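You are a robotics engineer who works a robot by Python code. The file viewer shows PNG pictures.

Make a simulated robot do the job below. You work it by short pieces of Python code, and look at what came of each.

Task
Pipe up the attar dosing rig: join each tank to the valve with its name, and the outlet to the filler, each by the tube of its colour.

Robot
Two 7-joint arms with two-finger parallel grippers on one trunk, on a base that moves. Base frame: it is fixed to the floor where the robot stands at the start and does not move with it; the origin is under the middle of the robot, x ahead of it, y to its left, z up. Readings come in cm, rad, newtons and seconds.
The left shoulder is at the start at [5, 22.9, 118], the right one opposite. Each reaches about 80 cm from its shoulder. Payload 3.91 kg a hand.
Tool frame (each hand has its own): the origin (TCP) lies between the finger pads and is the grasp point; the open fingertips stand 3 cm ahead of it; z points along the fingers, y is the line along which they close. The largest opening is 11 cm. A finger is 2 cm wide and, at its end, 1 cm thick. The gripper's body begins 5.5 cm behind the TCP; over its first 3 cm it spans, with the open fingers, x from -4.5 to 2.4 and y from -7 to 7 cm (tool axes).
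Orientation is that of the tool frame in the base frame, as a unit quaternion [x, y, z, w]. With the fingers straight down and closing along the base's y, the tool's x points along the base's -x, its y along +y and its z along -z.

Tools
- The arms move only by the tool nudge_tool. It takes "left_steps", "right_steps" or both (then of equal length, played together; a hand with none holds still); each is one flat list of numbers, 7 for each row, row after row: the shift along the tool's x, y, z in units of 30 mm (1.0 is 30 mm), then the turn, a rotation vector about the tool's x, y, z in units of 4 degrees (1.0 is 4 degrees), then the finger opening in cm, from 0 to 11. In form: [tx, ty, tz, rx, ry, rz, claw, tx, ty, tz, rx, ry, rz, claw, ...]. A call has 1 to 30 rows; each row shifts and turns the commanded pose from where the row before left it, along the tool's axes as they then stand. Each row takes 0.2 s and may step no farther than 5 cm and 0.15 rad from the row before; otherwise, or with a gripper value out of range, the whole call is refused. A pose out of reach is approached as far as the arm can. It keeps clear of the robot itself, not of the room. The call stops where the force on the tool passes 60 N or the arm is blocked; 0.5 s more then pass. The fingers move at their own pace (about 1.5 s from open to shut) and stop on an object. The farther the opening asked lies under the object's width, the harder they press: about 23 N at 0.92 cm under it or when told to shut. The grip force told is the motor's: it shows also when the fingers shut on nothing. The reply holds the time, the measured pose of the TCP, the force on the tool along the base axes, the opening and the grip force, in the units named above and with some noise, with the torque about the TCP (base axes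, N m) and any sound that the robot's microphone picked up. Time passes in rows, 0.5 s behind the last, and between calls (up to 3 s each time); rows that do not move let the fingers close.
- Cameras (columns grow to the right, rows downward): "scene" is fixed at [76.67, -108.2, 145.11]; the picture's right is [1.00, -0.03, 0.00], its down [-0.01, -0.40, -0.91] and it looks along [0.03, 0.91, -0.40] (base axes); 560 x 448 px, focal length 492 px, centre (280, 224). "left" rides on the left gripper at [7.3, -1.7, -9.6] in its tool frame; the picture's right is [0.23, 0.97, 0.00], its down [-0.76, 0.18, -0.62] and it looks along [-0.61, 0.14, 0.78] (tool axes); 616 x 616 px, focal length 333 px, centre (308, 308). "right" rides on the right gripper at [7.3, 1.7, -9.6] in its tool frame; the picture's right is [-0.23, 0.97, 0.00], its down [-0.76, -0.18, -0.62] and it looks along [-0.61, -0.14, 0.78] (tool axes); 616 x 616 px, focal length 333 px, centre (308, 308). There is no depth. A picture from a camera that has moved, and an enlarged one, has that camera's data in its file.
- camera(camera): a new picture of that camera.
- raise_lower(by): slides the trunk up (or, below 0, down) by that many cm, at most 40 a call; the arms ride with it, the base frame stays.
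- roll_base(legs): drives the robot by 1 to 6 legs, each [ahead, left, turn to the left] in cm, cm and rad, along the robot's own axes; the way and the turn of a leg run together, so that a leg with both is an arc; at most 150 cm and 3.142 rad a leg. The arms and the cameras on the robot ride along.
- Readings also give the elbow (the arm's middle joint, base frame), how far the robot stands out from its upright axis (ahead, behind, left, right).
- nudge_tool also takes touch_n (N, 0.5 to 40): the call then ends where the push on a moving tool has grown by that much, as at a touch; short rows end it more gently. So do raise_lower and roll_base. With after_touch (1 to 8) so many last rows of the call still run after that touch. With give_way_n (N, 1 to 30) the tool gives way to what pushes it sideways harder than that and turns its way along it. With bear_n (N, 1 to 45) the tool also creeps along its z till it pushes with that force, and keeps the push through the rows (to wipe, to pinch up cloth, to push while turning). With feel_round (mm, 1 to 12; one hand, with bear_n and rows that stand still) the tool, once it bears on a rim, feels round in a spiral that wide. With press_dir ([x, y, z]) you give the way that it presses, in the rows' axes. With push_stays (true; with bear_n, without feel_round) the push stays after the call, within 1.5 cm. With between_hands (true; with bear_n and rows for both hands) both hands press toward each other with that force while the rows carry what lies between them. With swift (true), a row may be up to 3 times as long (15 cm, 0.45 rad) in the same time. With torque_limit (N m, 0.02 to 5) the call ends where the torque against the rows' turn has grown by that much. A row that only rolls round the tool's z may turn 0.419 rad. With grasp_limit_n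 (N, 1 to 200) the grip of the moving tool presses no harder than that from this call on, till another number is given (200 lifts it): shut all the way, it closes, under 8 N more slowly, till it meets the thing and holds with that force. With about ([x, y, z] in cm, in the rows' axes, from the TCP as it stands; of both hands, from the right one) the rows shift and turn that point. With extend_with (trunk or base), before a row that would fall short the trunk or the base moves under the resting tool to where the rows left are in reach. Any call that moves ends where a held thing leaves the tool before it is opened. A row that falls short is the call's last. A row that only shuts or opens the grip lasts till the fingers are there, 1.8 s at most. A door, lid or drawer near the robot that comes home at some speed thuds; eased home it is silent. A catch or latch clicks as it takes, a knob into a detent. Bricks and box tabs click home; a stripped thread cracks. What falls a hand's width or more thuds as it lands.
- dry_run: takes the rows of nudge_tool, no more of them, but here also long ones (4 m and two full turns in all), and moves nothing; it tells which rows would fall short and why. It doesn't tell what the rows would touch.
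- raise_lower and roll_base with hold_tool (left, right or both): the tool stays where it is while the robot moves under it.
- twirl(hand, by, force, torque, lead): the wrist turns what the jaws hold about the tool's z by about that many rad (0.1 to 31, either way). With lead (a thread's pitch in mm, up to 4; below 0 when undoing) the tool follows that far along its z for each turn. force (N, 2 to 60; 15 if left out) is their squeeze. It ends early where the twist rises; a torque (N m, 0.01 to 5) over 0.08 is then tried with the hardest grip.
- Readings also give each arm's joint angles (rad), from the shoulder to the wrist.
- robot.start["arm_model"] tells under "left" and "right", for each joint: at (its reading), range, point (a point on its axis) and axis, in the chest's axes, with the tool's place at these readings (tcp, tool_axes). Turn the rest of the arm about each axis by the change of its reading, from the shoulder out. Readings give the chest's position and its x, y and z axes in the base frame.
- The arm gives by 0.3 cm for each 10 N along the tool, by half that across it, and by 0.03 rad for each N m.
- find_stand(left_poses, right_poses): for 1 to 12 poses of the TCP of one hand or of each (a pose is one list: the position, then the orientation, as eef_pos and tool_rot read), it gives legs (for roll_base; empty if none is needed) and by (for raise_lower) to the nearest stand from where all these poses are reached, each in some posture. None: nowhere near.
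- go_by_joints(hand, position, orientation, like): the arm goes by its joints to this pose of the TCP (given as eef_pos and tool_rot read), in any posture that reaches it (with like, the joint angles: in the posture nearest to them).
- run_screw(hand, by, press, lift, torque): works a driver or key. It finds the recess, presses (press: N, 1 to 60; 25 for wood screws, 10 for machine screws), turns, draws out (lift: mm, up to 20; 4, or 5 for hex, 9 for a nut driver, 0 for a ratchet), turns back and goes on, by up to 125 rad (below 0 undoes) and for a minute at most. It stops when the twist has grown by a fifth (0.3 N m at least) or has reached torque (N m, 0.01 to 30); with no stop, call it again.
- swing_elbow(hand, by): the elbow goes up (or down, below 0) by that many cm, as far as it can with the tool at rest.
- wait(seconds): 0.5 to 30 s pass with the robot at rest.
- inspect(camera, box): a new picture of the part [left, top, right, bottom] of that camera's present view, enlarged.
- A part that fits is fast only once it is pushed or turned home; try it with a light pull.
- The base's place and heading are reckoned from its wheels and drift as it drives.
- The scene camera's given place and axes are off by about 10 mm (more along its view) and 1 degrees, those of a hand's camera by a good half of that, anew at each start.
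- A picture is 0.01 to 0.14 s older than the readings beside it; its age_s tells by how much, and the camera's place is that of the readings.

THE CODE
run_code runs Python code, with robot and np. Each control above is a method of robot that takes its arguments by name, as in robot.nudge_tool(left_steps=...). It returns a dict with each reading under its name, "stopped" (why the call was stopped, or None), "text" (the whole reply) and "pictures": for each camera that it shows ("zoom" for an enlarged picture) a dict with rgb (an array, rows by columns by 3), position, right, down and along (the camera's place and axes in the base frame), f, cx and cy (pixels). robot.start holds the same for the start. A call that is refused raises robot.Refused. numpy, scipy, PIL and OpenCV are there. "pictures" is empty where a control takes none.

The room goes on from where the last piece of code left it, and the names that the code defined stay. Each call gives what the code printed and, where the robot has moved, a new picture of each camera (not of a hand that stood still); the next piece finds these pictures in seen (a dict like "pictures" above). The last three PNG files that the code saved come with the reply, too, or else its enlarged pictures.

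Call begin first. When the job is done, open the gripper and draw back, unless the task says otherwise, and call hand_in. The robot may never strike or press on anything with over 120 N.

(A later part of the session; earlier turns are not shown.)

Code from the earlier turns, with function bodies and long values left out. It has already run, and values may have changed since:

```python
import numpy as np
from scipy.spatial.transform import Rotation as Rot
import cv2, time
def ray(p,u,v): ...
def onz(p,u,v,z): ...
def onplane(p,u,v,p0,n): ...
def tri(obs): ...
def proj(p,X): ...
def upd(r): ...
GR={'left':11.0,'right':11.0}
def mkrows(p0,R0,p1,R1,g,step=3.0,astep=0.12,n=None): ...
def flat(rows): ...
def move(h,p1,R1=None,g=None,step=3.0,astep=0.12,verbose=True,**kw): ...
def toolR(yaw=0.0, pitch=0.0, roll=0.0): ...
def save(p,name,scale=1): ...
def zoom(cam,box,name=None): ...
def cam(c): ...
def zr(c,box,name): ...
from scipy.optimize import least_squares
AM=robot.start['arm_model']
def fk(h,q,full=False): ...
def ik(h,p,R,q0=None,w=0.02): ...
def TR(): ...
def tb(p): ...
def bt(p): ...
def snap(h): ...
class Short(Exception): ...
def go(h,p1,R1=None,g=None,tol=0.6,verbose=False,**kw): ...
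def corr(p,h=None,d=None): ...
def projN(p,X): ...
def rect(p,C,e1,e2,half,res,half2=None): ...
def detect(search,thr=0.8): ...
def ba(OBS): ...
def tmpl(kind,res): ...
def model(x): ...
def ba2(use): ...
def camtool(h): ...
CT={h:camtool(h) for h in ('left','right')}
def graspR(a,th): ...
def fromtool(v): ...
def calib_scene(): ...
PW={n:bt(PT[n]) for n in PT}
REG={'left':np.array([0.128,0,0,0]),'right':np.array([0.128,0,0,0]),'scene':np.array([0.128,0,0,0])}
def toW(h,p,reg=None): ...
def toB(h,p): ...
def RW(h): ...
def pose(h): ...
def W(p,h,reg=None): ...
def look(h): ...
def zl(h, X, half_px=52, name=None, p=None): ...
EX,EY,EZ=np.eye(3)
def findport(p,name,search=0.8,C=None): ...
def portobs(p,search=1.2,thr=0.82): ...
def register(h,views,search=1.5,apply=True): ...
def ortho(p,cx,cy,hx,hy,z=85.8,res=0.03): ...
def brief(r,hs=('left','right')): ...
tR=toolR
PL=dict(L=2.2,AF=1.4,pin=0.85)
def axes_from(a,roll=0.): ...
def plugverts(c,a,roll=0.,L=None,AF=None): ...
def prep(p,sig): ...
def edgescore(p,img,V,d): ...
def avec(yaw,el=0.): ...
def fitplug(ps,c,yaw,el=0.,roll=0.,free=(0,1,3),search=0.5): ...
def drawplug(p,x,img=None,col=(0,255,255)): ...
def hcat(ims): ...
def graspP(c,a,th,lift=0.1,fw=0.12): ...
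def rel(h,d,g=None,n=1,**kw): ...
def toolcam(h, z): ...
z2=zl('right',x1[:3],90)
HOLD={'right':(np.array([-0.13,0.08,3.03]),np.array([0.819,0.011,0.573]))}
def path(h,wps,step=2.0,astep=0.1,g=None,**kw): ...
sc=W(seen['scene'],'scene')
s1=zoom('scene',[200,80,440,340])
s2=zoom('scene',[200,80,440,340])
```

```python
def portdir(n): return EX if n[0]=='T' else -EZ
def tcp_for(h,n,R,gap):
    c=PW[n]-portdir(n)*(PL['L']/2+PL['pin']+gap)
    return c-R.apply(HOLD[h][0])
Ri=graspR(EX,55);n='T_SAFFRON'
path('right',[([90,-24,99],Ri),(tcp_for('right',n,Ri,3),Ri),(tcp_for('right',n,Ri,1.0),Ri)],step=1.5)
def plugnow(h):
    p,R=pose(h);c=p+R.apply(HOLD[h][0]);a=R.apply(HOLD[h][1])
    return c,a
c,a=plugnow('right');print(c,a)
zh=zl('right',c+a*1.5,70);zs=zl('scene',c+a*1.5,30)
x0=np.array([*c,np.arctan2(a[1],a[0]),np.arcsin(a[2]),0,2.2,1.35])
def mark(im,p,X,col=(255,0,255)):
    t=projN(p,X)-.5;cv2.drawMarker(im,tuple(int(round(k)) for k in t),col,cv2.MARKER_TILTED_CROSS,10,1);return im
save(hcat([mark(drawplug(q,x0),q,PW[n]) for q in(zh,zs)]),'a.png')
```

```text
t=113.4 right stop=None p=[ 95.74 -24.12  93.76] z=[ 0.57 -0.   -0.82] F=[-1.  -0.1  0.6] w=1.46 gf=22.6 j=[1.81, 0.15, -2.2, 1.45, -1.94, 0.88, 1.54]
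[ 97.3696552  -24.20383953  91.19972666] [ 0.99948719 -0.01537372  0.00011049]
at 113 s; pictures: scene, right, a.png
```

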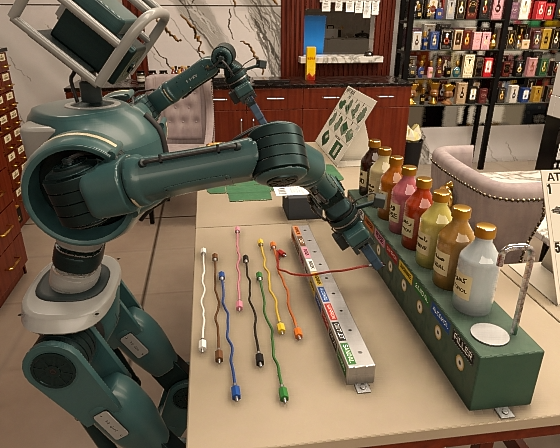

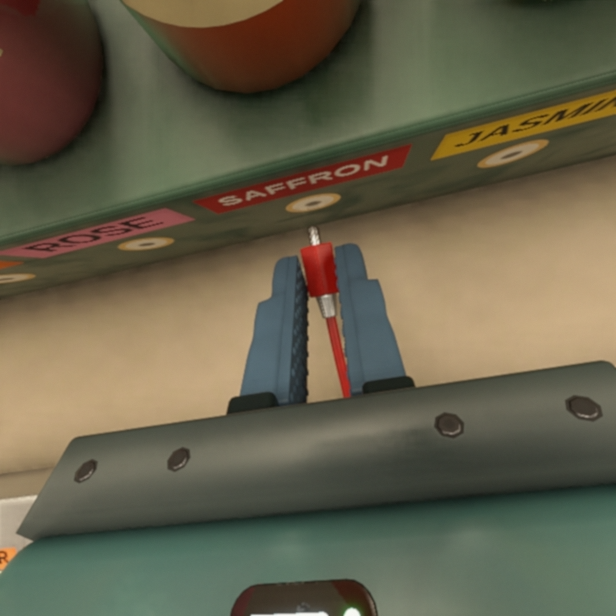

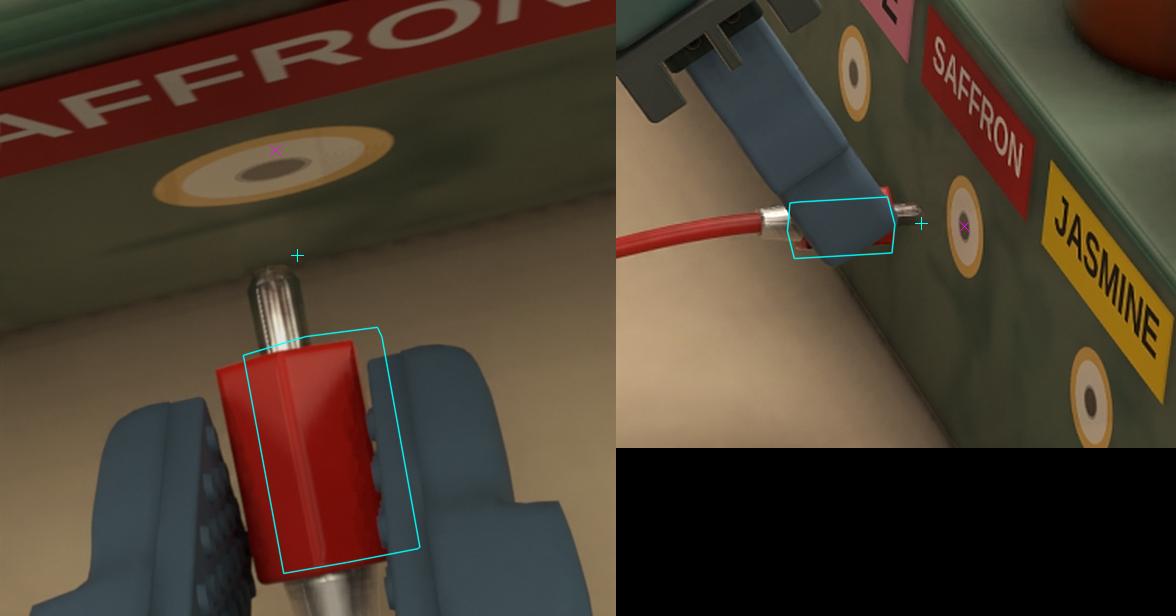

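```python
print(projN(zh,PW[n]),zh['position'],zh['f'],zh['cx'],zh['cy'])
def localize(h,p=None,kinds='TV',search=0.8,thr=0.8,verbose=True):
    # translation of the hand camera from the ports in its picture
    p=look(h) if p is None else p
    o=[k for k in portobs(p,search,thr) if k[0][0] in kinds]
    def ff(t):
        q=dict(p);q['position']=p['position']+t
        return np.concatenate([projN(q,PW[k[0]])-k[1] for k in o]+[t/0.15*0.3])
    s=least_squares(ff,np.zeros(3),loss='soft_l1',f_scale=0.5)
    if verbose: print('loc',[k[0] for k in o],s.x.round(2),np.abs(s.fun[:-3]).max().round(2) if o else None)
    return s.x,p
def shifted(p,t):
    q=dict(p);q['position']=p['position']+t;return q
t,pf=localize('right')
print(pf['position'],pose('right'))
zh=shifted(zl('right',c+a*1.0,70,p=pf),t)
print(projN(zh,PW[n]),findport(zh,n)[0]-PW[n])
xh,s=fitplug([zh],c+[-.1,.2,.2],0,free=(0,1,2,3),search=0.3);print(xh.round(3),s)
save(hcat([mark(drawplug(q,xh),q,PW[n]) for q in(zh,zs)]),'a.png')
```

```text
[275.5910695  150.12708888] [ 96.48346244 -25.37670523 106.14416611] 1466.8 250.8 629.2
loc ['T_ROSE', 'T_SAFFRON', 'T_JASMINE'] [ 0.16 -0.07  0.09] 0.3
[ 96.48346244 -25.37670523 106.14416611] (array([ 95.73924565, -24.11868848,  93.75681758]), Rotation.from_matrix(array([[ 0.81929484, -0.00437573,  0.57335575],
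                            [-0.00402991, -0.99999013, -0.00187318],
                            [ 0.57335829, -0.00077589, -0.81930438]])))
[264.06092217 121.07616062] [ 0.    0.02 -0.01]
[ 97.475 -23.951  91.141  -0.032   0.      0.      2.2     1.35 ] 6.302882194519043
at 113 s; pictures: a.png
```

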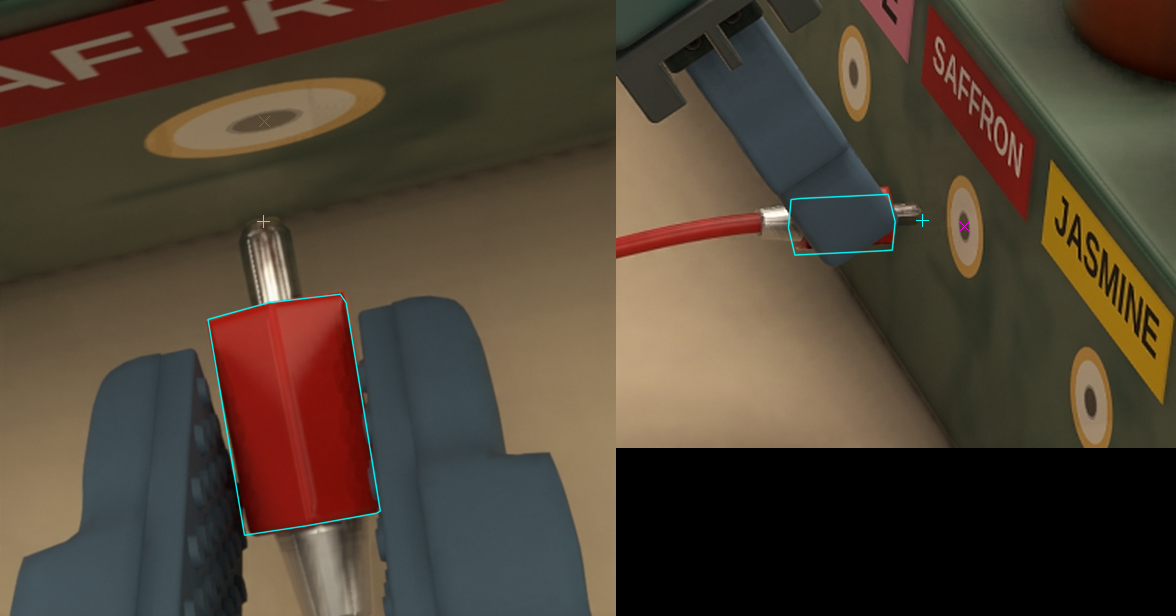

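```python
zs=zl('scene',c+a*0.5,47//2*2//2,'a.png')
zs=W(zoom('scene',[355,245,410,289]),'scene');save(zs,'a.png',2);print(zs['f'])
zh2=shifted(W(zoom('right',[255,190,395,330]),'right'),t);save(zh2,'b.png')
```

```text
5005.7
at 113 s; pictures: a.png, b.png
```

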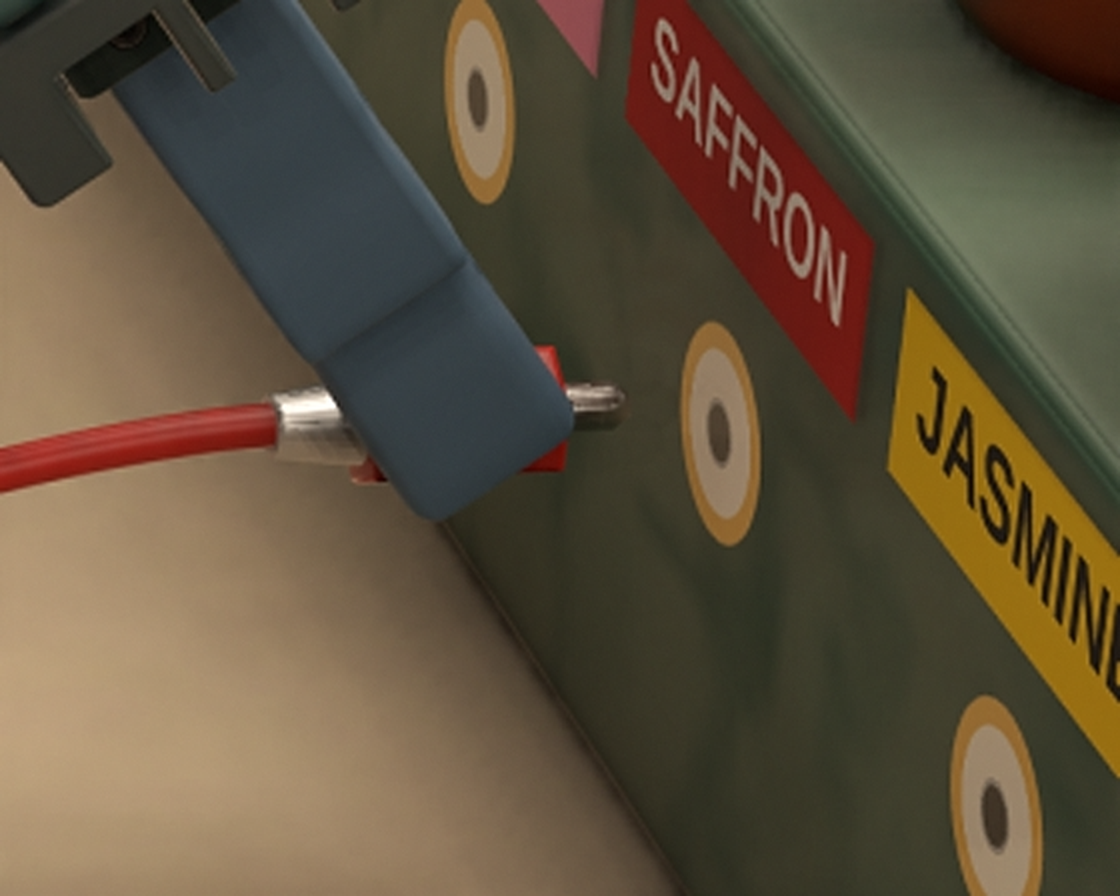

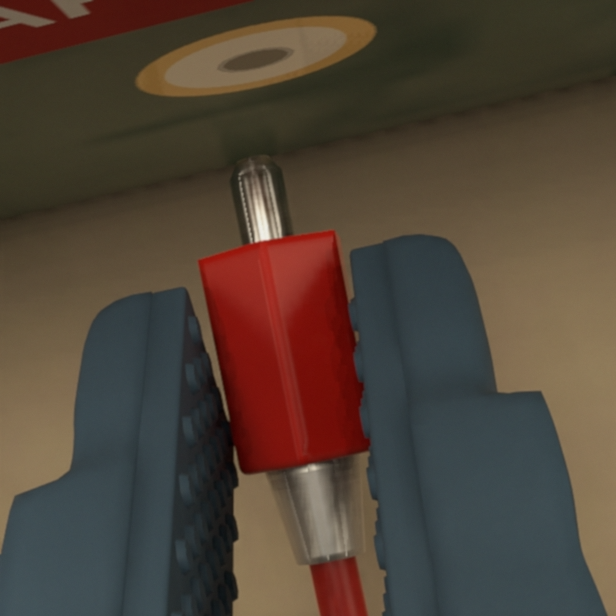

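```python
A,ra=tri([(zs,628/2,404/2),(zh2,254,156)]);B,rb=tri([(zs,274/2,424/2),(zh2,333,560)])
print(A,ra,B,rb,np.linalg.norm(A-B),(A-B)/np.linalg.norm(A-B),findport(zs,n)[0]-PW[n])
ax=(A-B)/np.linalg.norm(A-B);cc=A-ax*2.0
xh,s=fitplug([zh2],cc,np.arctan2(ax[1],ax[0]),el=np.arcsin(ax[2]),free=(0,1,3,6,7),search=0.1);print(xh.round(3),s, 'pin',(A-xh[:3])@ax-xh[6]/2)
M=np.array([zh2['right'],zh2['down'],zh2['along']])
print('plug in cam',M@(xh[:3]-zh2['position']), 'camera above plug',zh2['position'][2]-xh[2])
print('at pick: camera z',z2['position'][2],'-> plug z on table',z2['position'][2]-(zh2['position'][2]-xh[2]))
```

```text
[ 99.48146931 -24.03589619  91.368082  ] [0.01 0.01] [ 95.36048539 -24.03492163  91.40718708] [0.02 0.02] 4.121169564562023 [ 0.99995495 -0.00023647 -0.00948883] [ 0.   -0.01 -0.01]
[ 97.454 -23.971  91.387  -0.035  -0.009   0.      2.187   1.315] 6.202488899230957 pin 0.933938282754945
plug in cam [ 0.54429483 -1.64482681 14.83859092] camera above plug 14.843919564481027
at pick: camera z 100.6344668522134 -> plug z on table 85.79054728773237
at 113 s; pictures: none, as the robot has not moved
```

```python
PL.update(L=2.19,AF=1.33,pin=0.92);ZT=85.79
def camM(p): return np.array([p['right'],p['down'],p['along']])
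INC={'right':(M@(xh[:3]-zh2['position']+np.array([0,-0.02,0])),M@avec(-0.015,-0.005))}
def pinnow(h,kinds='TV',verbose=False):
    t,p=localize(h,kinds=kinds,verbose=verbose);M=camM(p)
    c=p['position']+t+M.T@INC[h][0];a=M.T@INC[h][1]
    return c+a*(PL['L']/2+PL['pin']),a,shifted(p,t)
tip,a,pf=pinnow('right');print(tip-PW[n],a)
d=PW[n]-0.4*EX-tip;r=rel('right',d,n=2);robot.wait(seconds=0.5)
tip,a,pf=pinnow('right');print(tip-PW[n],a)
zs=W(zoom('scene',[355,245,410,289]),'scene');save(mark(zs['rgb'].copy(),zs,tip),'a.png',1.5)
```

```text
[-1.03544977  0.19208085  0.34439342] [ 0.999875   -0.01499925 -0.00499998]
[-0.44824812 -0.04250342 -0.15518572] [ 0.99987431 -0.01532686 -0.00405714]
at 115 s; pictures: scene, right, a.png
```

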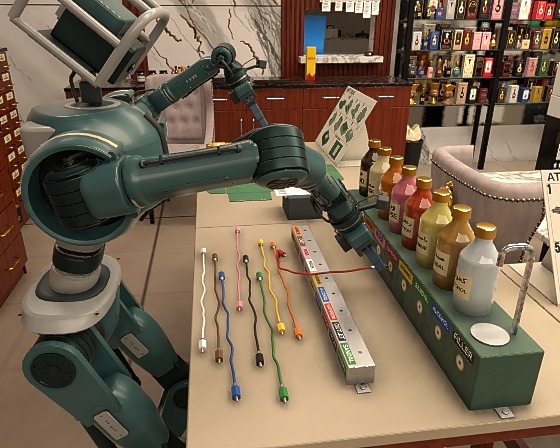

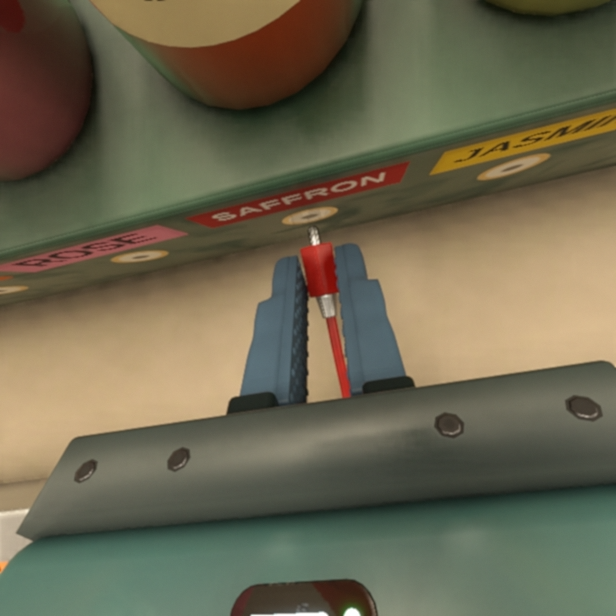

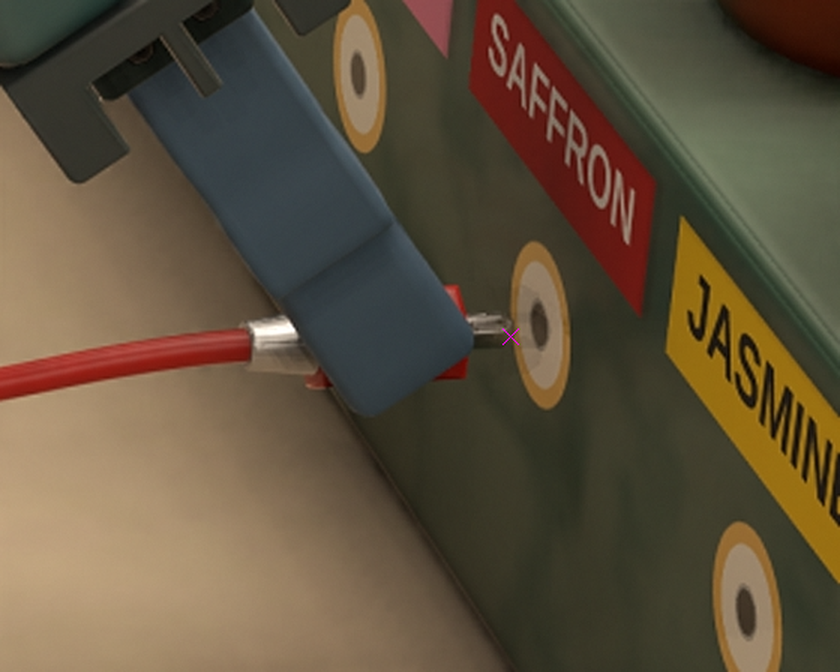

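```python
def say(r):
    for l in r['text'].split('\n'):
        if not any(l.startswith(k) for k in('clock','left_','right_','trunk travel','robot x','stands','chest','right joints','left joints')): print('  >>',l)
r=rel('right',[0,0.03,0.07]);brief(r,['right'])
r=rel('right',[1.6,0,0],n=16,touch_n=10);brief(r,['right']);say(r)
zs=W(zoom('scene',[355,245,410,289]),'scene');zh=zoom('right',[245,170,395,320]);save(hcat([zh['rgb'],zs['rgb']]),'a.png')
```

```text
t=115.0 right stop=None p=[ 96.51 -24.31  93.51] z=[ 0.57 -0.   -0.82] F=[-0.  -0.2  0.4] w=1.46 gf=23.1 j=[1.8, 0.15, -2.2, 1.42, -1.94, 0.87, 1.52]
t=118.4 right stop=stopped in row 15 (right hand): the force on the tool changed by as much as was asked; the commanded pose now lies on the row's line, as far along as the tool got p=[ 97.37 -24.11  93.45] z=[ 0.57 -0.   -0.82] F=[-3.2  0.2  1.4] w=1.46 gf=23.3 j=[1.78, 0.14, -2.19, 1.37, -1.91, 0.86, 1.46]
  >> stopped in row 15 (right hand): the force on the tool changed by as much as was asked; the commanded pose now lies on the row's line, as far along as the tool got
at 118 s; pictures: scene, right, a.png
```

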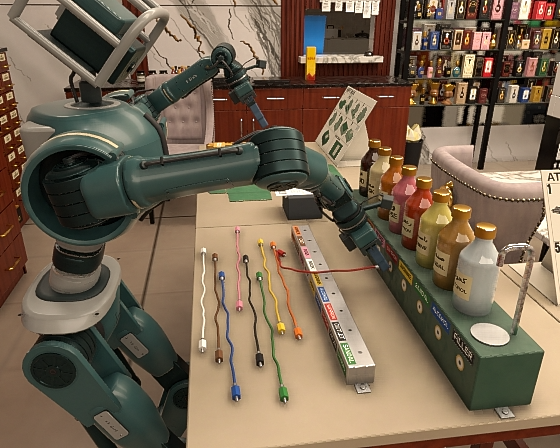

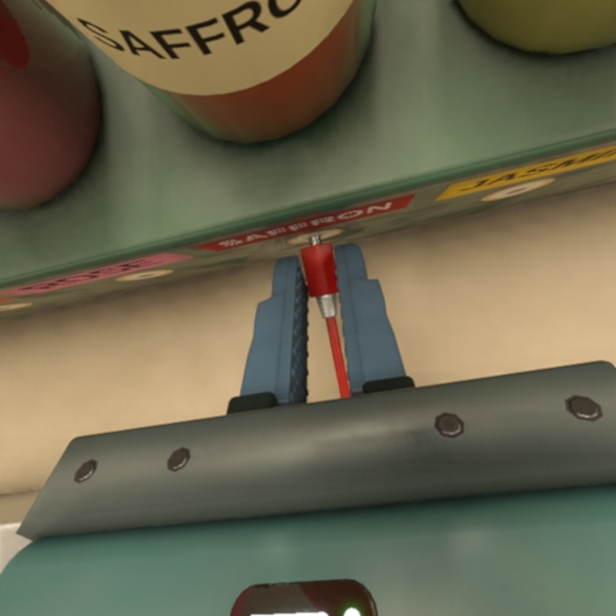

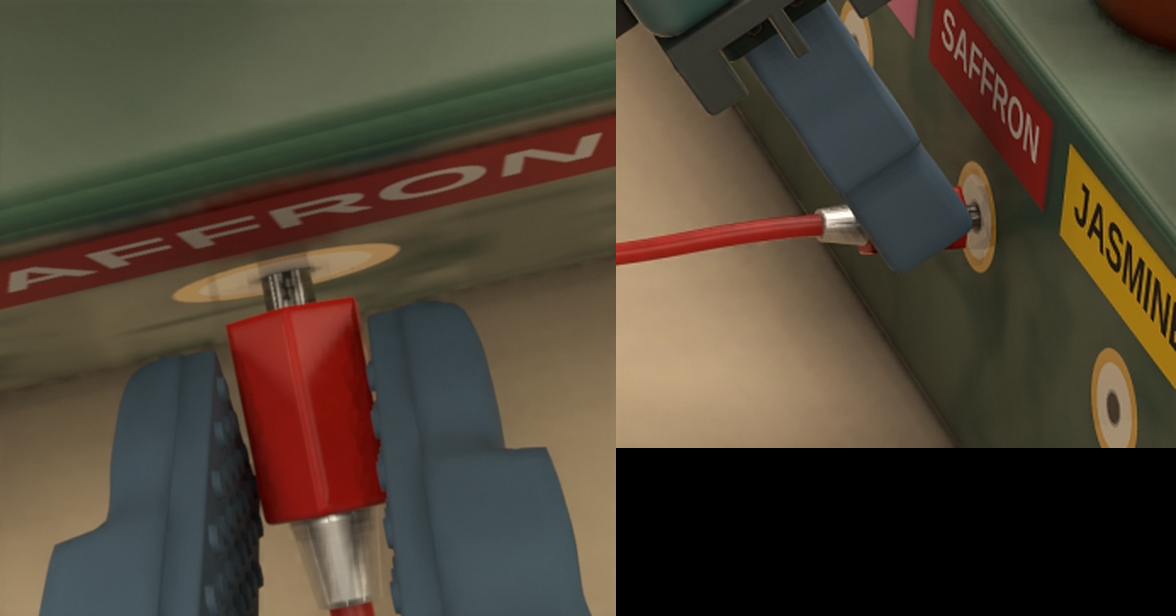

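```python
print(r['right_wrist_torque'])
r=rel('right',[1.0,0,0],n=12,touch_n=20);brief(r,['right']);say(r);print(r['right_wrist_torque'])
def pics(h,n,name='a.png'):
    zs=zl('scene',PW[n]-portdir(n)*1.5,28);zh=zoom(h,[245,170,395,320] if h=='right' else [221,170,371,320]);save(hcat([zh['rgb'],zs['rgb']]),name)
pics('right',n)
```

```text
[0.01, 0.06, 0.0]
t=121.1 right stop=None p=[ 97.75 -24.22  93.46] z=[ 0.56 -0.01 -0.83] F=[-15.6  -1.    1.4] w=1.46 gf=23.0 j=[1.77, 0.13, -2.18, 1.33, -1.88, 0.86, 1.43]
  >> heard: snap
[-0.06, 0.38, 0.0]
at 121 s; pictures: scene, right, a.png
```

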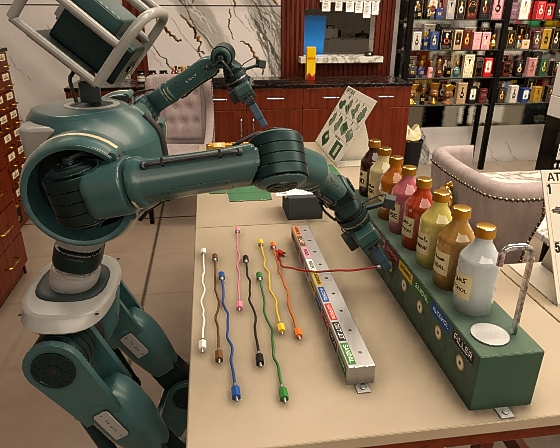

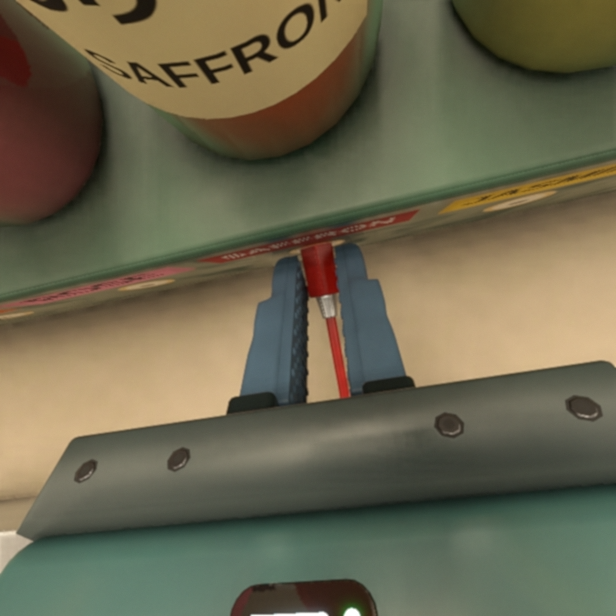

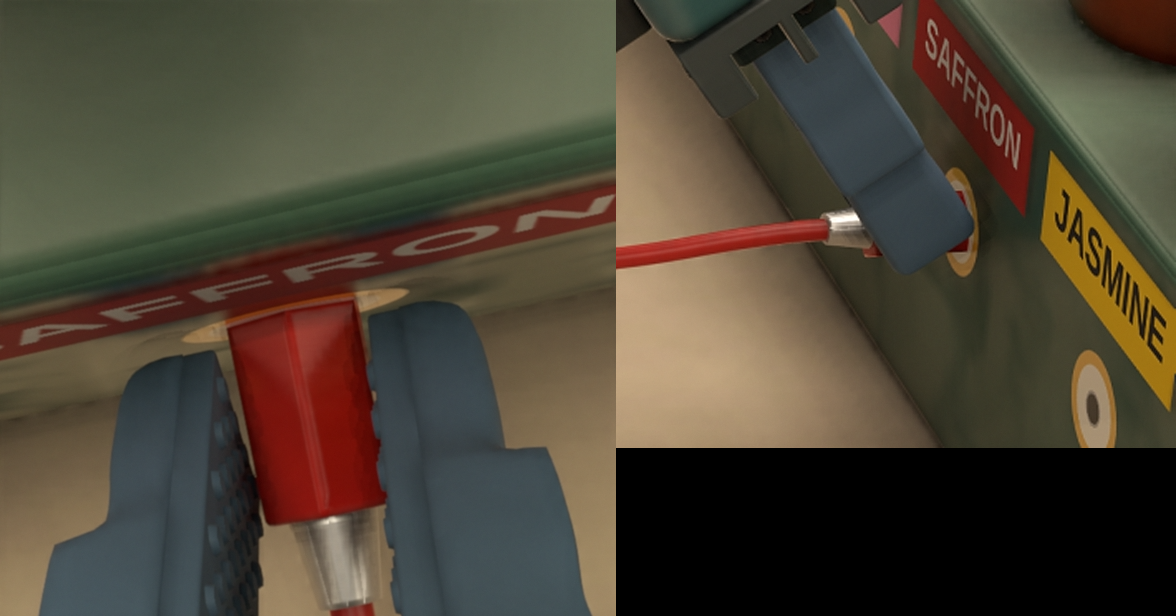

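```python
r=rel('right',[-0.5,0,0],n=3);brief(r,['right']);say(r)
r=rel('right',[-0.2,0,0],n=2);r=upd(robot.wait(seconds=0.5));brief(r,['right']);say(r)
pics('right',n)
```

```text
t=122.0 right stop=None p=[ 97.73 -24.22  93.43] z=[ 0.57 -0.01 -0.82] F=[-5.4 -0.7  1.3] w=1.46 gf=23.0 j=[1.77, 0.13, -2.19, 1.34, -1.9, 0.86, 1.45]
t=123.0 right stop=None p=[ 97.72 -24.23  93.42] z=[ 0.57 -0.   -0.82] F=[-0.3  1.4  0.1] w=1.46 gf=23.2 j=[1.77, 0.13, -2.19, 1.35, -1.91, 0.86, 1.46]
at 123 s; pictures: scene, a.png
```

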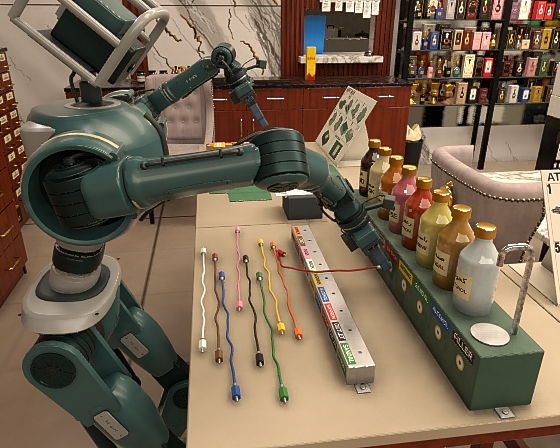

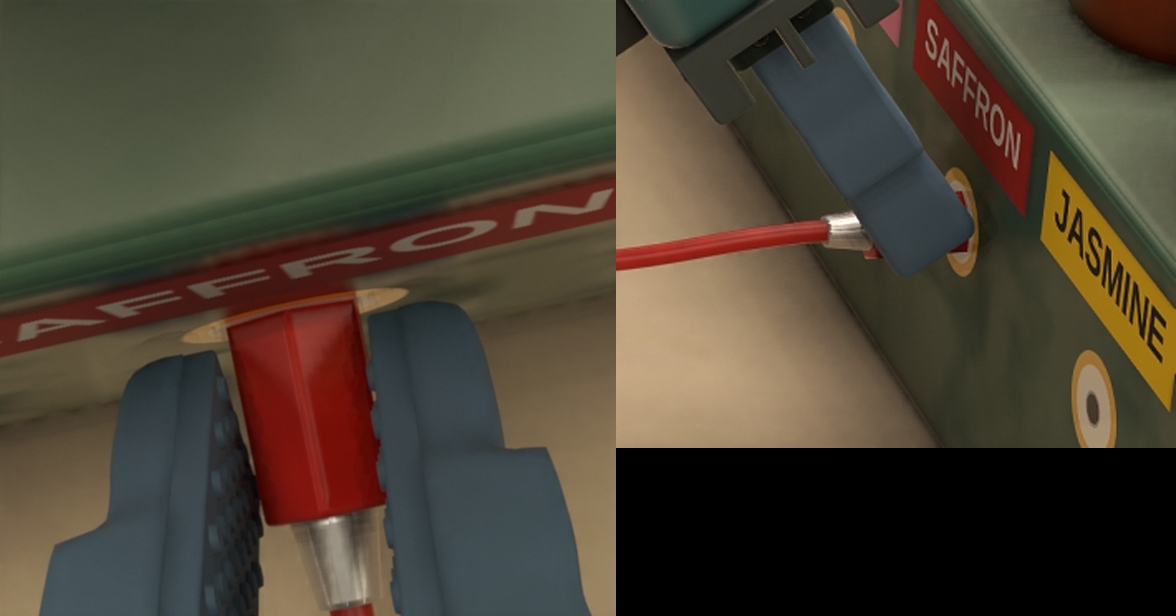

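```python
r=rel('right',[-0.2,0,0],n=2);r=upd(robot.wait(seconds=0.5));brief(r,['right']);say(r)
pics('right',n)
r=rel('right',[0.2,0,0],n=2);brief(r,['right']);say(r)
```

```text
t=123.9 right stop=None p=[ 97.7  -24.23  93.41] z=[ 0.58 -0.01 -0.82] F=[ 3.9  1.3 -0.3] w=1.46 gf=23.4 j=[1.77, 0.13, -2.19, 1.36, -1.92, 0.86, 1.47]
t=124.6 right stop=None p=[ 97.7  -24.23  93.41] z=[ 0.57 -0.01 -0.82] F=[1.5 0.3 0.2] w=1.46 gf=22.8 j=[1.77, 0.13, -2.19, 1.35, -1.92, 0.86, 1.46]
at 125 s; pictures: scene, a.png
```

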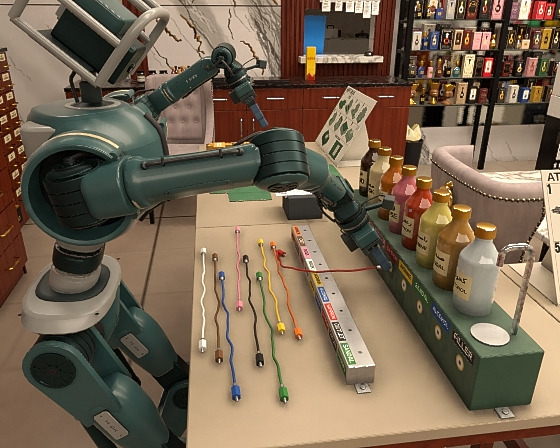

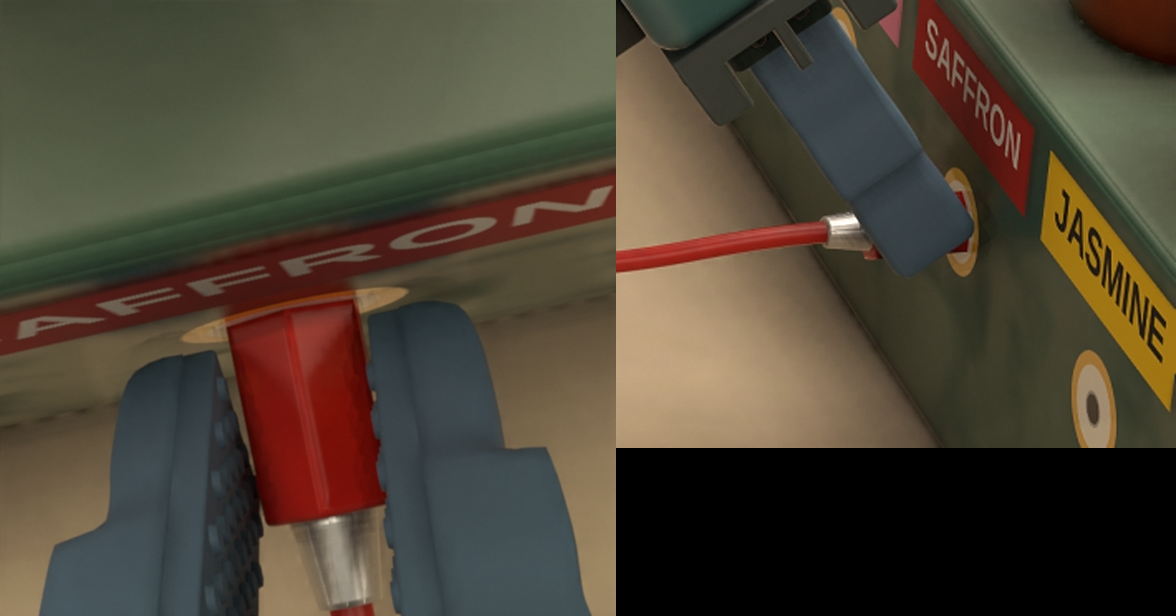

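```python
r=rel('right',[0.05,0,0],g=3.0);r=rel('right',[0,0,0],g=3.0);brief(r,['right']);say(r)
p,R=pose('right')
path('right',[(p+[-1.5,0,3],None),([88,-24,104],None)],step=1.5)
zl('scene',PW[n],40,'b.png')
go('right',[76,-22,108],graspR(avec(np.radians(45)),55),verbose=True)
v=look('right');save(ortho(v,76,-12,22,26,res=0.05),'a.png')
```

```text
t=125.7 right stop=None p=[ 97.71 -24.23  93.41] z=[ 0.57 -0.01 -0.82] F=[ 0.4 -0.1  0.8] w=2.97 gf=0.1 j=[1.77, 0.13, -2.19, 1.35, -1.92, 0.86, 1.46]
t=128.4 right stop=None p=[ 88.05 -24.04 103.95] z=[ 0.57 -0.01 -0.82] F=[-0.9 -0.3  0.7] w=2.97 gf=0.1 j=[2.08, 0.27, -2.1, 1.82, -1.83, 1.06, 1.64]
t=130.4 right stop=None p=[ 75.94 -21.81 108.28] z=[ 0.4   0.41 -0.82] F=[-0.5  0.9  0.5] w=2.97 gf=0.1 j=[2.2, 0.55, -2.0, 2.23, -1.7, 0.79, 0.98]
at 130 s; pictures: scene, right, b.png, a.png
```

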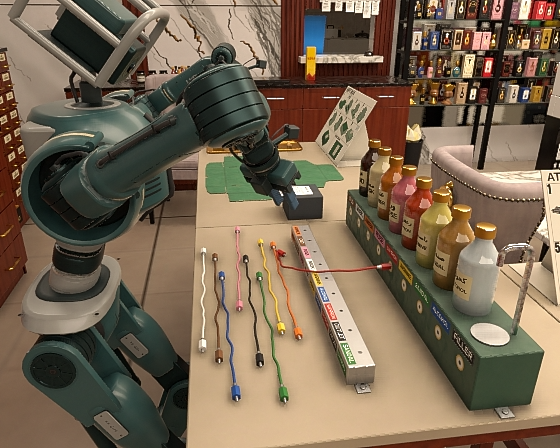

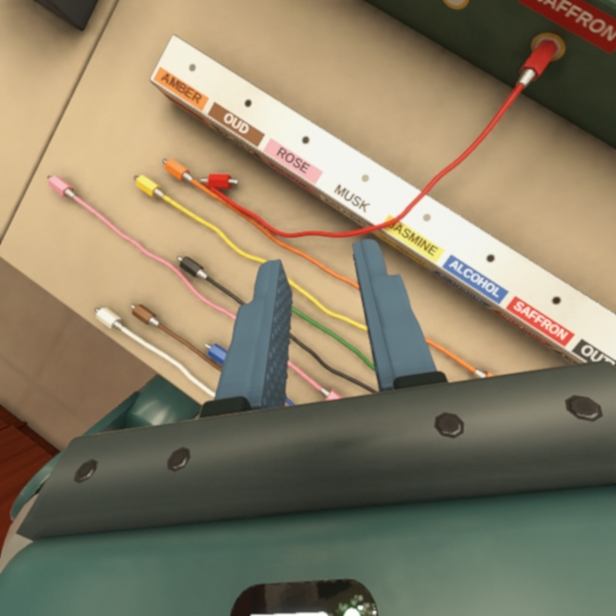

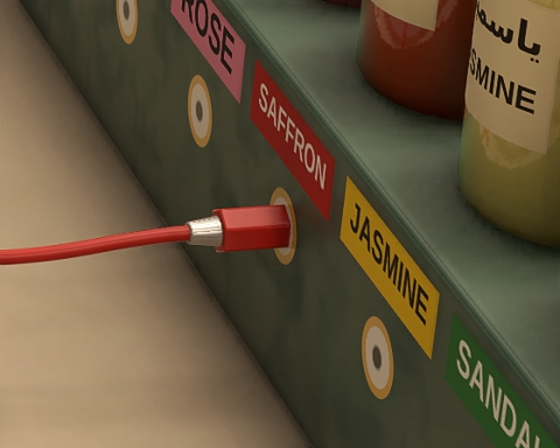

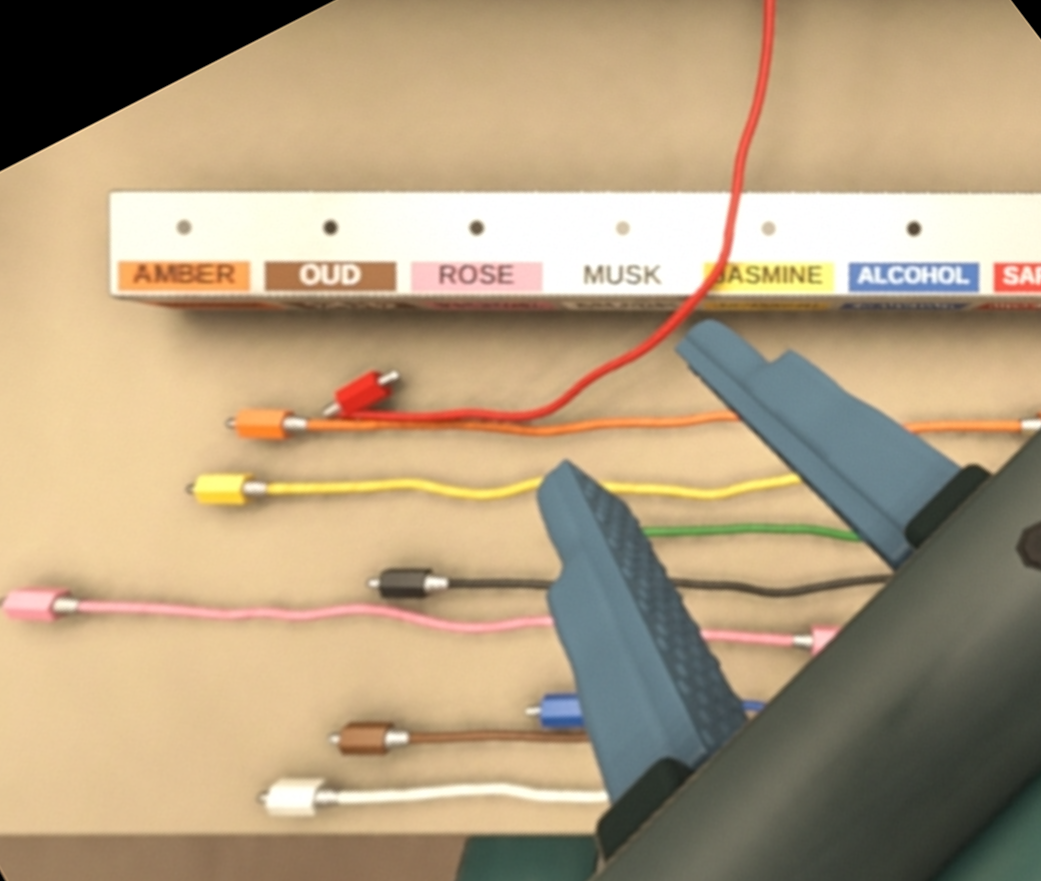

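```python
z1=zl('right',np.array([78,-4,85.8]),55,p=v);z2=zl('scene',np.array([78,-4,85.8]),30)
save(hcat([z1['rgb'],z2['rgb']]),'a.png',1.3)
```

```text
at 130 s; pictures: a.png
```

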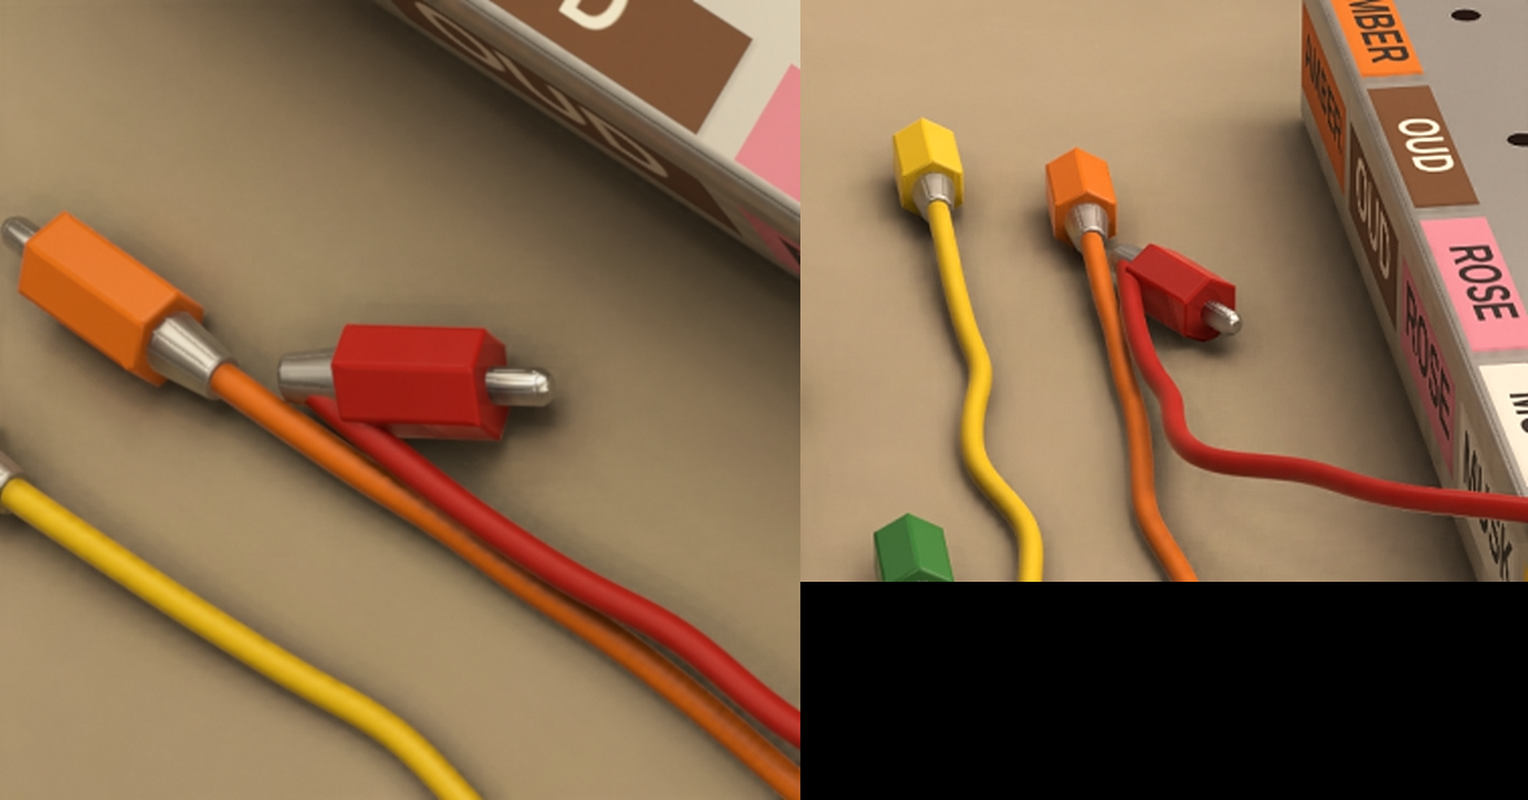

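```python
def toolfromcam(p):
    h=p['h'];c=corr(CT[h],h)
    R=Rot.from_matrix(camM(p).T@camM(c));return p['position']-R.apply(c['position']),R
def dry(h,wps):
    p,R=pose(h);rows=[]
    for P,Rn in wps:
        P=np.array(P,float);Rn=R if Rn is None else Rn
        rows+=mkrows(p,R,P,Rn,GR[h],12,0.4);p,R=P,Rn
    r=robot.dry_run(**{h+'_steps':flat(rows)});print(r['text'])
def delta(h,dp,dR=None,g=None,n=None,step=1.5,**kw):
    # move relative (table axes)
    p,R=pose(h);R1=R if dR is None else dR*R
    if g is None:g=GR[h]
    GR[h]=g
    rows=mkrows(p,R,p+np.array(dp,float),R1,g,step,0.08,n)
    r=upd(robot.nudge_tool(**{h+'_steps':flat(rows)},**kw))
    if 'out of reach' in r['text']: say(r);raise Short('delta')
    return r
def seeplug(h,c,yaw,search=0.5,free=(0,1,3),roll=0.,half=None):
    p=look(h);d=(np.array(c)-p['position'])@p['along']
    z=zl(h,np.array(c,float),half or int(max(52,3.6*333/d)),p=p)
    x,s=fitplug([z],c,yaw,roll=roll,free=free,search=search);return x,s,z
PK={}
def hover(h,c,yaw,th,up=5.0,g=2.8,search=0.7):
    a=avec(yaw);go(h,graspP(c,a,th)+[0,0,up],graspR(a,th),g=g,step=2,verbose=True)
    x,s,z=seeplug(h,np.array([c[0],c[1],ZT]),yaw,search);print('plug',x[:4].round(3),round(s,2))
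    PK[h]=dict(x=x,th=th,z=z);return drawplug(z,x)
c=np.array([73.6,-37.2,ZT]);a=-EY
dry('right',[([76,-36,106],graspR(EX,55)),([74,-36,100],graspR(-EY,55)),(graspP(c,a,55),None),([74,-56,92],None),([82,-48,104],graspR(avec(-0.7),55)),([90,-33,100],graspR(EX,55))])
```

```text
right hand would fall short: row 7, 8 (row 7: joint 3, 7 at its end (1 is at the shoulder); short by 3.1 cm and 0.017 rad; another posture of the arm reaches the last pose; with extend_with the robot looks for a place from which the rows are in reach)
at 130 s; pictures: scene
```

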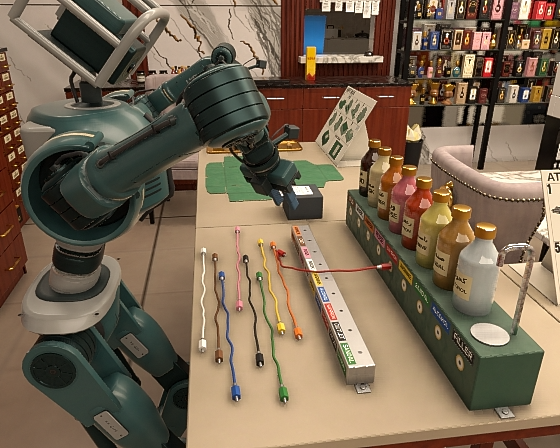

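```python
def fkc(h,q):
    m=AM[h];R=np.eye(3);t=np.zeros(3);pts=[]
    for i in range(7):
        p=np.array(m['point'][i]);a=np.array(m['axis'][i]);a=a/np.linalg.norm(a)
        pts.append(R@p+t);Ri=cv2.Rodrigues(a*(q[i]-m['at'][i]))[0]
        t=t+R@(p-Ri@p);R=R@Ri
    return R@np.array(m['tcp'])+t,R@np.array(m['tool_axes']).T,pts
def ikw(h,p,R,chest,yaw=-0.022,j7s=(-2,0,2),q0=None):
    rg=np.array(AM[h]['range']);mid=rg.mean(1);half=(rg[:,1]-rg[:,0])/2
    Rc=Rot.from_euler('z',-yaw);pc=Rc.apply(np.array(p)-chest);Rm=(Rc*R).as_matrix();out=[]
    for j7 in j7s:
        def f(q):
            P,RR,_=fkc(h,q);return np.r_[P-pc,30*cv2.Rodrigues(RR.T@Rm)[0].ravel(),0.3*((q-mid)/half)**5]
        s=least_squares(f,[1.8,.6,-1.7,1.6,-1.5,1.1,j7] if q0 is None else q0,bounds=(rg[:,0],rg[:,1]),max_nfev=60)
        if np.linalg.norm(s.fun[:6])<0.15:
            out.append((np.min(np.minimum(s.x-rg[:,0],rg[:,1]-s.x)),s.x,Rc.inv().apply(fkc(h,s.x)[2][3])+chest))
    out.sort(key=lambda o:-o[0]);return out
def show(lbl,h,p,R,chest):
    o=ikw(h,p,R,np.array(chest,float))
    print(lbl,h,chest,'NONE' if not o else 'margin %.2f q=%s elbow=%s'%(o[0][0],o[0][1].round(2),o[0][2].round(0)))
for ch in ([37,-20,118],[37,-20,127],[30,-12,118],[30,-12,126]):
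    for lbl,c in (('yellow',[73.6,-37.2,ZT]),('green',[71.5,-55,ZT]),('blue',[62.5,-52,ZT])):
        show(lbl,'right',graspP(c,-EY,55),graspR(-EY,55),ch)
for ch in ([37,-20,118],[38,-36,118]):
    for lbl,c in (('yellow',[73.6,-37.2,ZT]),('green',[71.5,-55,ZT]),('blue',[62.5,-52,ZT])):
        show(lbl,'left',graspP(c,-EY,50),graspR(-EY,50),ch)
    for nn in ('T_JASMINE','T_SANDAL','T_FILLER'): show(nn,'left',PW[nn]+[-2.8,0,2.4],graspR(EX,50),ch)
```

```text
yellow right [37, -20, 118] NONE
green right [37, -20, 118] margin 0.20 q=[ 1.46  0.96 -1.96  2.12 -2.1   1.78  2.8 ] elbow=[ 60. -68. 115.]
blue right [37, -20, 118] margin 0.00 q=[ 1.81  0.72 -2.5   2.41 -1.97  1.54 -3.  ] elbow=[ 65. -63. 122.]
yellow right [37, -20, 127] margin 0.00 q=[ 1.12  0.35 -1.8   1.68 -2.14  1.87  3.  ] elbow=[ 68. -53. 114.]
green right [37, -20, 127] margin 0.25 q=[ 1.07  0.91 -1.76  1.93 -2.35  1.72  2.75] elbow=[ 59. -67. 117.]
blue right [37, -20, 127] margin 0.06 q=[ 0.83  0.94 -1.69  2.19 -2.48  1.89  2.94] elbow=[ 56. -67. 113.]
yellow right [30, -12, 118] margin 0.19 q=[ 1.56  0.51 -2.02  1.72 -1.86  1.7   2.81] elbow=[ 62. -49. 117.]
green right [30, -12, 118] margin 0.36 q=[ 1.46  1.04 -1.9   1.83 -2.15  1.64  2.45] elbow=[ 51. -61. 115.]
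blue right [30, -12, 118] margin 0.25 q=[ 1.39  1.17 -1.9   2.18 -2.22  1.76  2.67] elbow=[ 47. -63. 115.]
yellow right [30, -12, 126] margin 0.24 q=[ 1.27  0.49 -1.88  1.56 -2.1   1.69  2.76] elbow=[ 61. -49. 117.]
green right [30, -12, 126] margin 0.47 q=[ 1.2   0.96 -1.79  1.67 -2.29  1.54  2.47] elbow=[ 52. -60. 119.]
blue right [30, -12, 126] margin 0.33 q=[ 1.03  1.09 -1.73  2.01 -2.4   1.67  2.67] elbow=[ 48. -62. 117.]
yellow left [37, -20, 118] margin 0.61 q=[ 1.14  0.21 -1.59  1.69 -1.97  0.82 -0.06] elbow=[ 71.   7. 105.]
green left [37, -20, 118] margin 0.01 q=[ 1.11 -0.39 -1.58  1.05 -1.95  0.81 -0.12] elbow=[ 67. -11. 105.]
blue left [37, -20, 118] margin 0.12 q=[ 1.02 -0.28 -1.64  1.47 -2.27  0.93  0.26] elbow=[ 67.  -8. 103.]
T_JASMINE left [37, -20, 118] margin 0.18 q=[ 1.46 -0.22 -1.78  0.91 -2.24  1.14  1.39] elbow=[ 72.  -7. 114.]
T_SANDAL left [37, -20, 118] NONE
T_FILLER left [37, -20, 118] NONE
yellow left [38, -36, 118] margin 0.47 q=[ 0.97  0.72 -1.42  2.04 -1.87  0.87 -0.33] elbow=[ 64.   5. 104.]
green left [38, -36, 118] margin 0.55 q=[ 1.14  0.15 -1.63  1.74 -2.07  0.83  0.09] elbow=[ 72. -11. 105.]
blue left [38, -36, 118] margin 0.45 q=[ 1.    0.23 -1.65  2.06 -2.38  0.99  0.34] elbow=[ 69.  -9. 101.]
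T_JASMINE left [38, -36, 118] margin 0.57 q=[ 1.57  0.3  -1.89  1.5  -2.29  1.1   1.52] elbow=[ 74.  -7. 117.]
T_SANDAL left [38, -36, 118] margin 0.45 q=[ 1.55  0.04 -1.88  1.28 -2.24  1.13  1.53] elbow=[ 75. -14. 117.]
T_FILLER left [38, -36, 118] NONE
at 130 s; pictures: none, as the robot has not moved
```

```python
path('right',[([74,-45,110],tR(0,20,135)),([62,-58,106],tR(0,5,90))])
r=upd(robot.roll_base(legs=[[0,-14,0]]));print(r['stopped'],toW('left',r['chest position']))
go('left',[84,-12,108],tR(0,50,180),verbose=True);vl=[look('left')]
go('left',[82,-26,106],graspR(avec(-0.8),50),verbose=True);vl.append(look('left'))
register('left',vl);REG['right']=REG['left'].copy()
```

```text
t=135.2 right stop=None p=[ 62.11 -58.21 105.96] z=[ 0.08  0.   -1.  ] F=[-0.6  0.3 -0.2] w=2.97 gf=0.0 j=[2.33, 1.81, -1.93, 2.4, -1.44, 1.88, -0.95]
None [ 36.39177914 -33.6284542  117.69613671]
t=139.6 left stop=None p=[ 84.15 -12.21 108.16] z=[ 0.77  0.   -0.64] F=[ 0.5 -1.2 -0.4] w=10.99 gf=0.1 j=[2.08, 1.06, -2.01, 2.33, -2.27, 1.2, 1.47]
t=142.1 left stop=None p=[ 82.02 -25.83 105.83] z=[ 0.45 -0.46 -0.77] F=[-0.1  0.5 -0.4] w=10.99 gf=0.0 j=[2.03, 0.83, -1.98, 2.16, -1.78, 0.76, 0.69]
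left 20 reg [ 0.1278 -0.0894 -0.0108  0.0772] rms 0.29
at 142 s; pictures: scene, right, left
```

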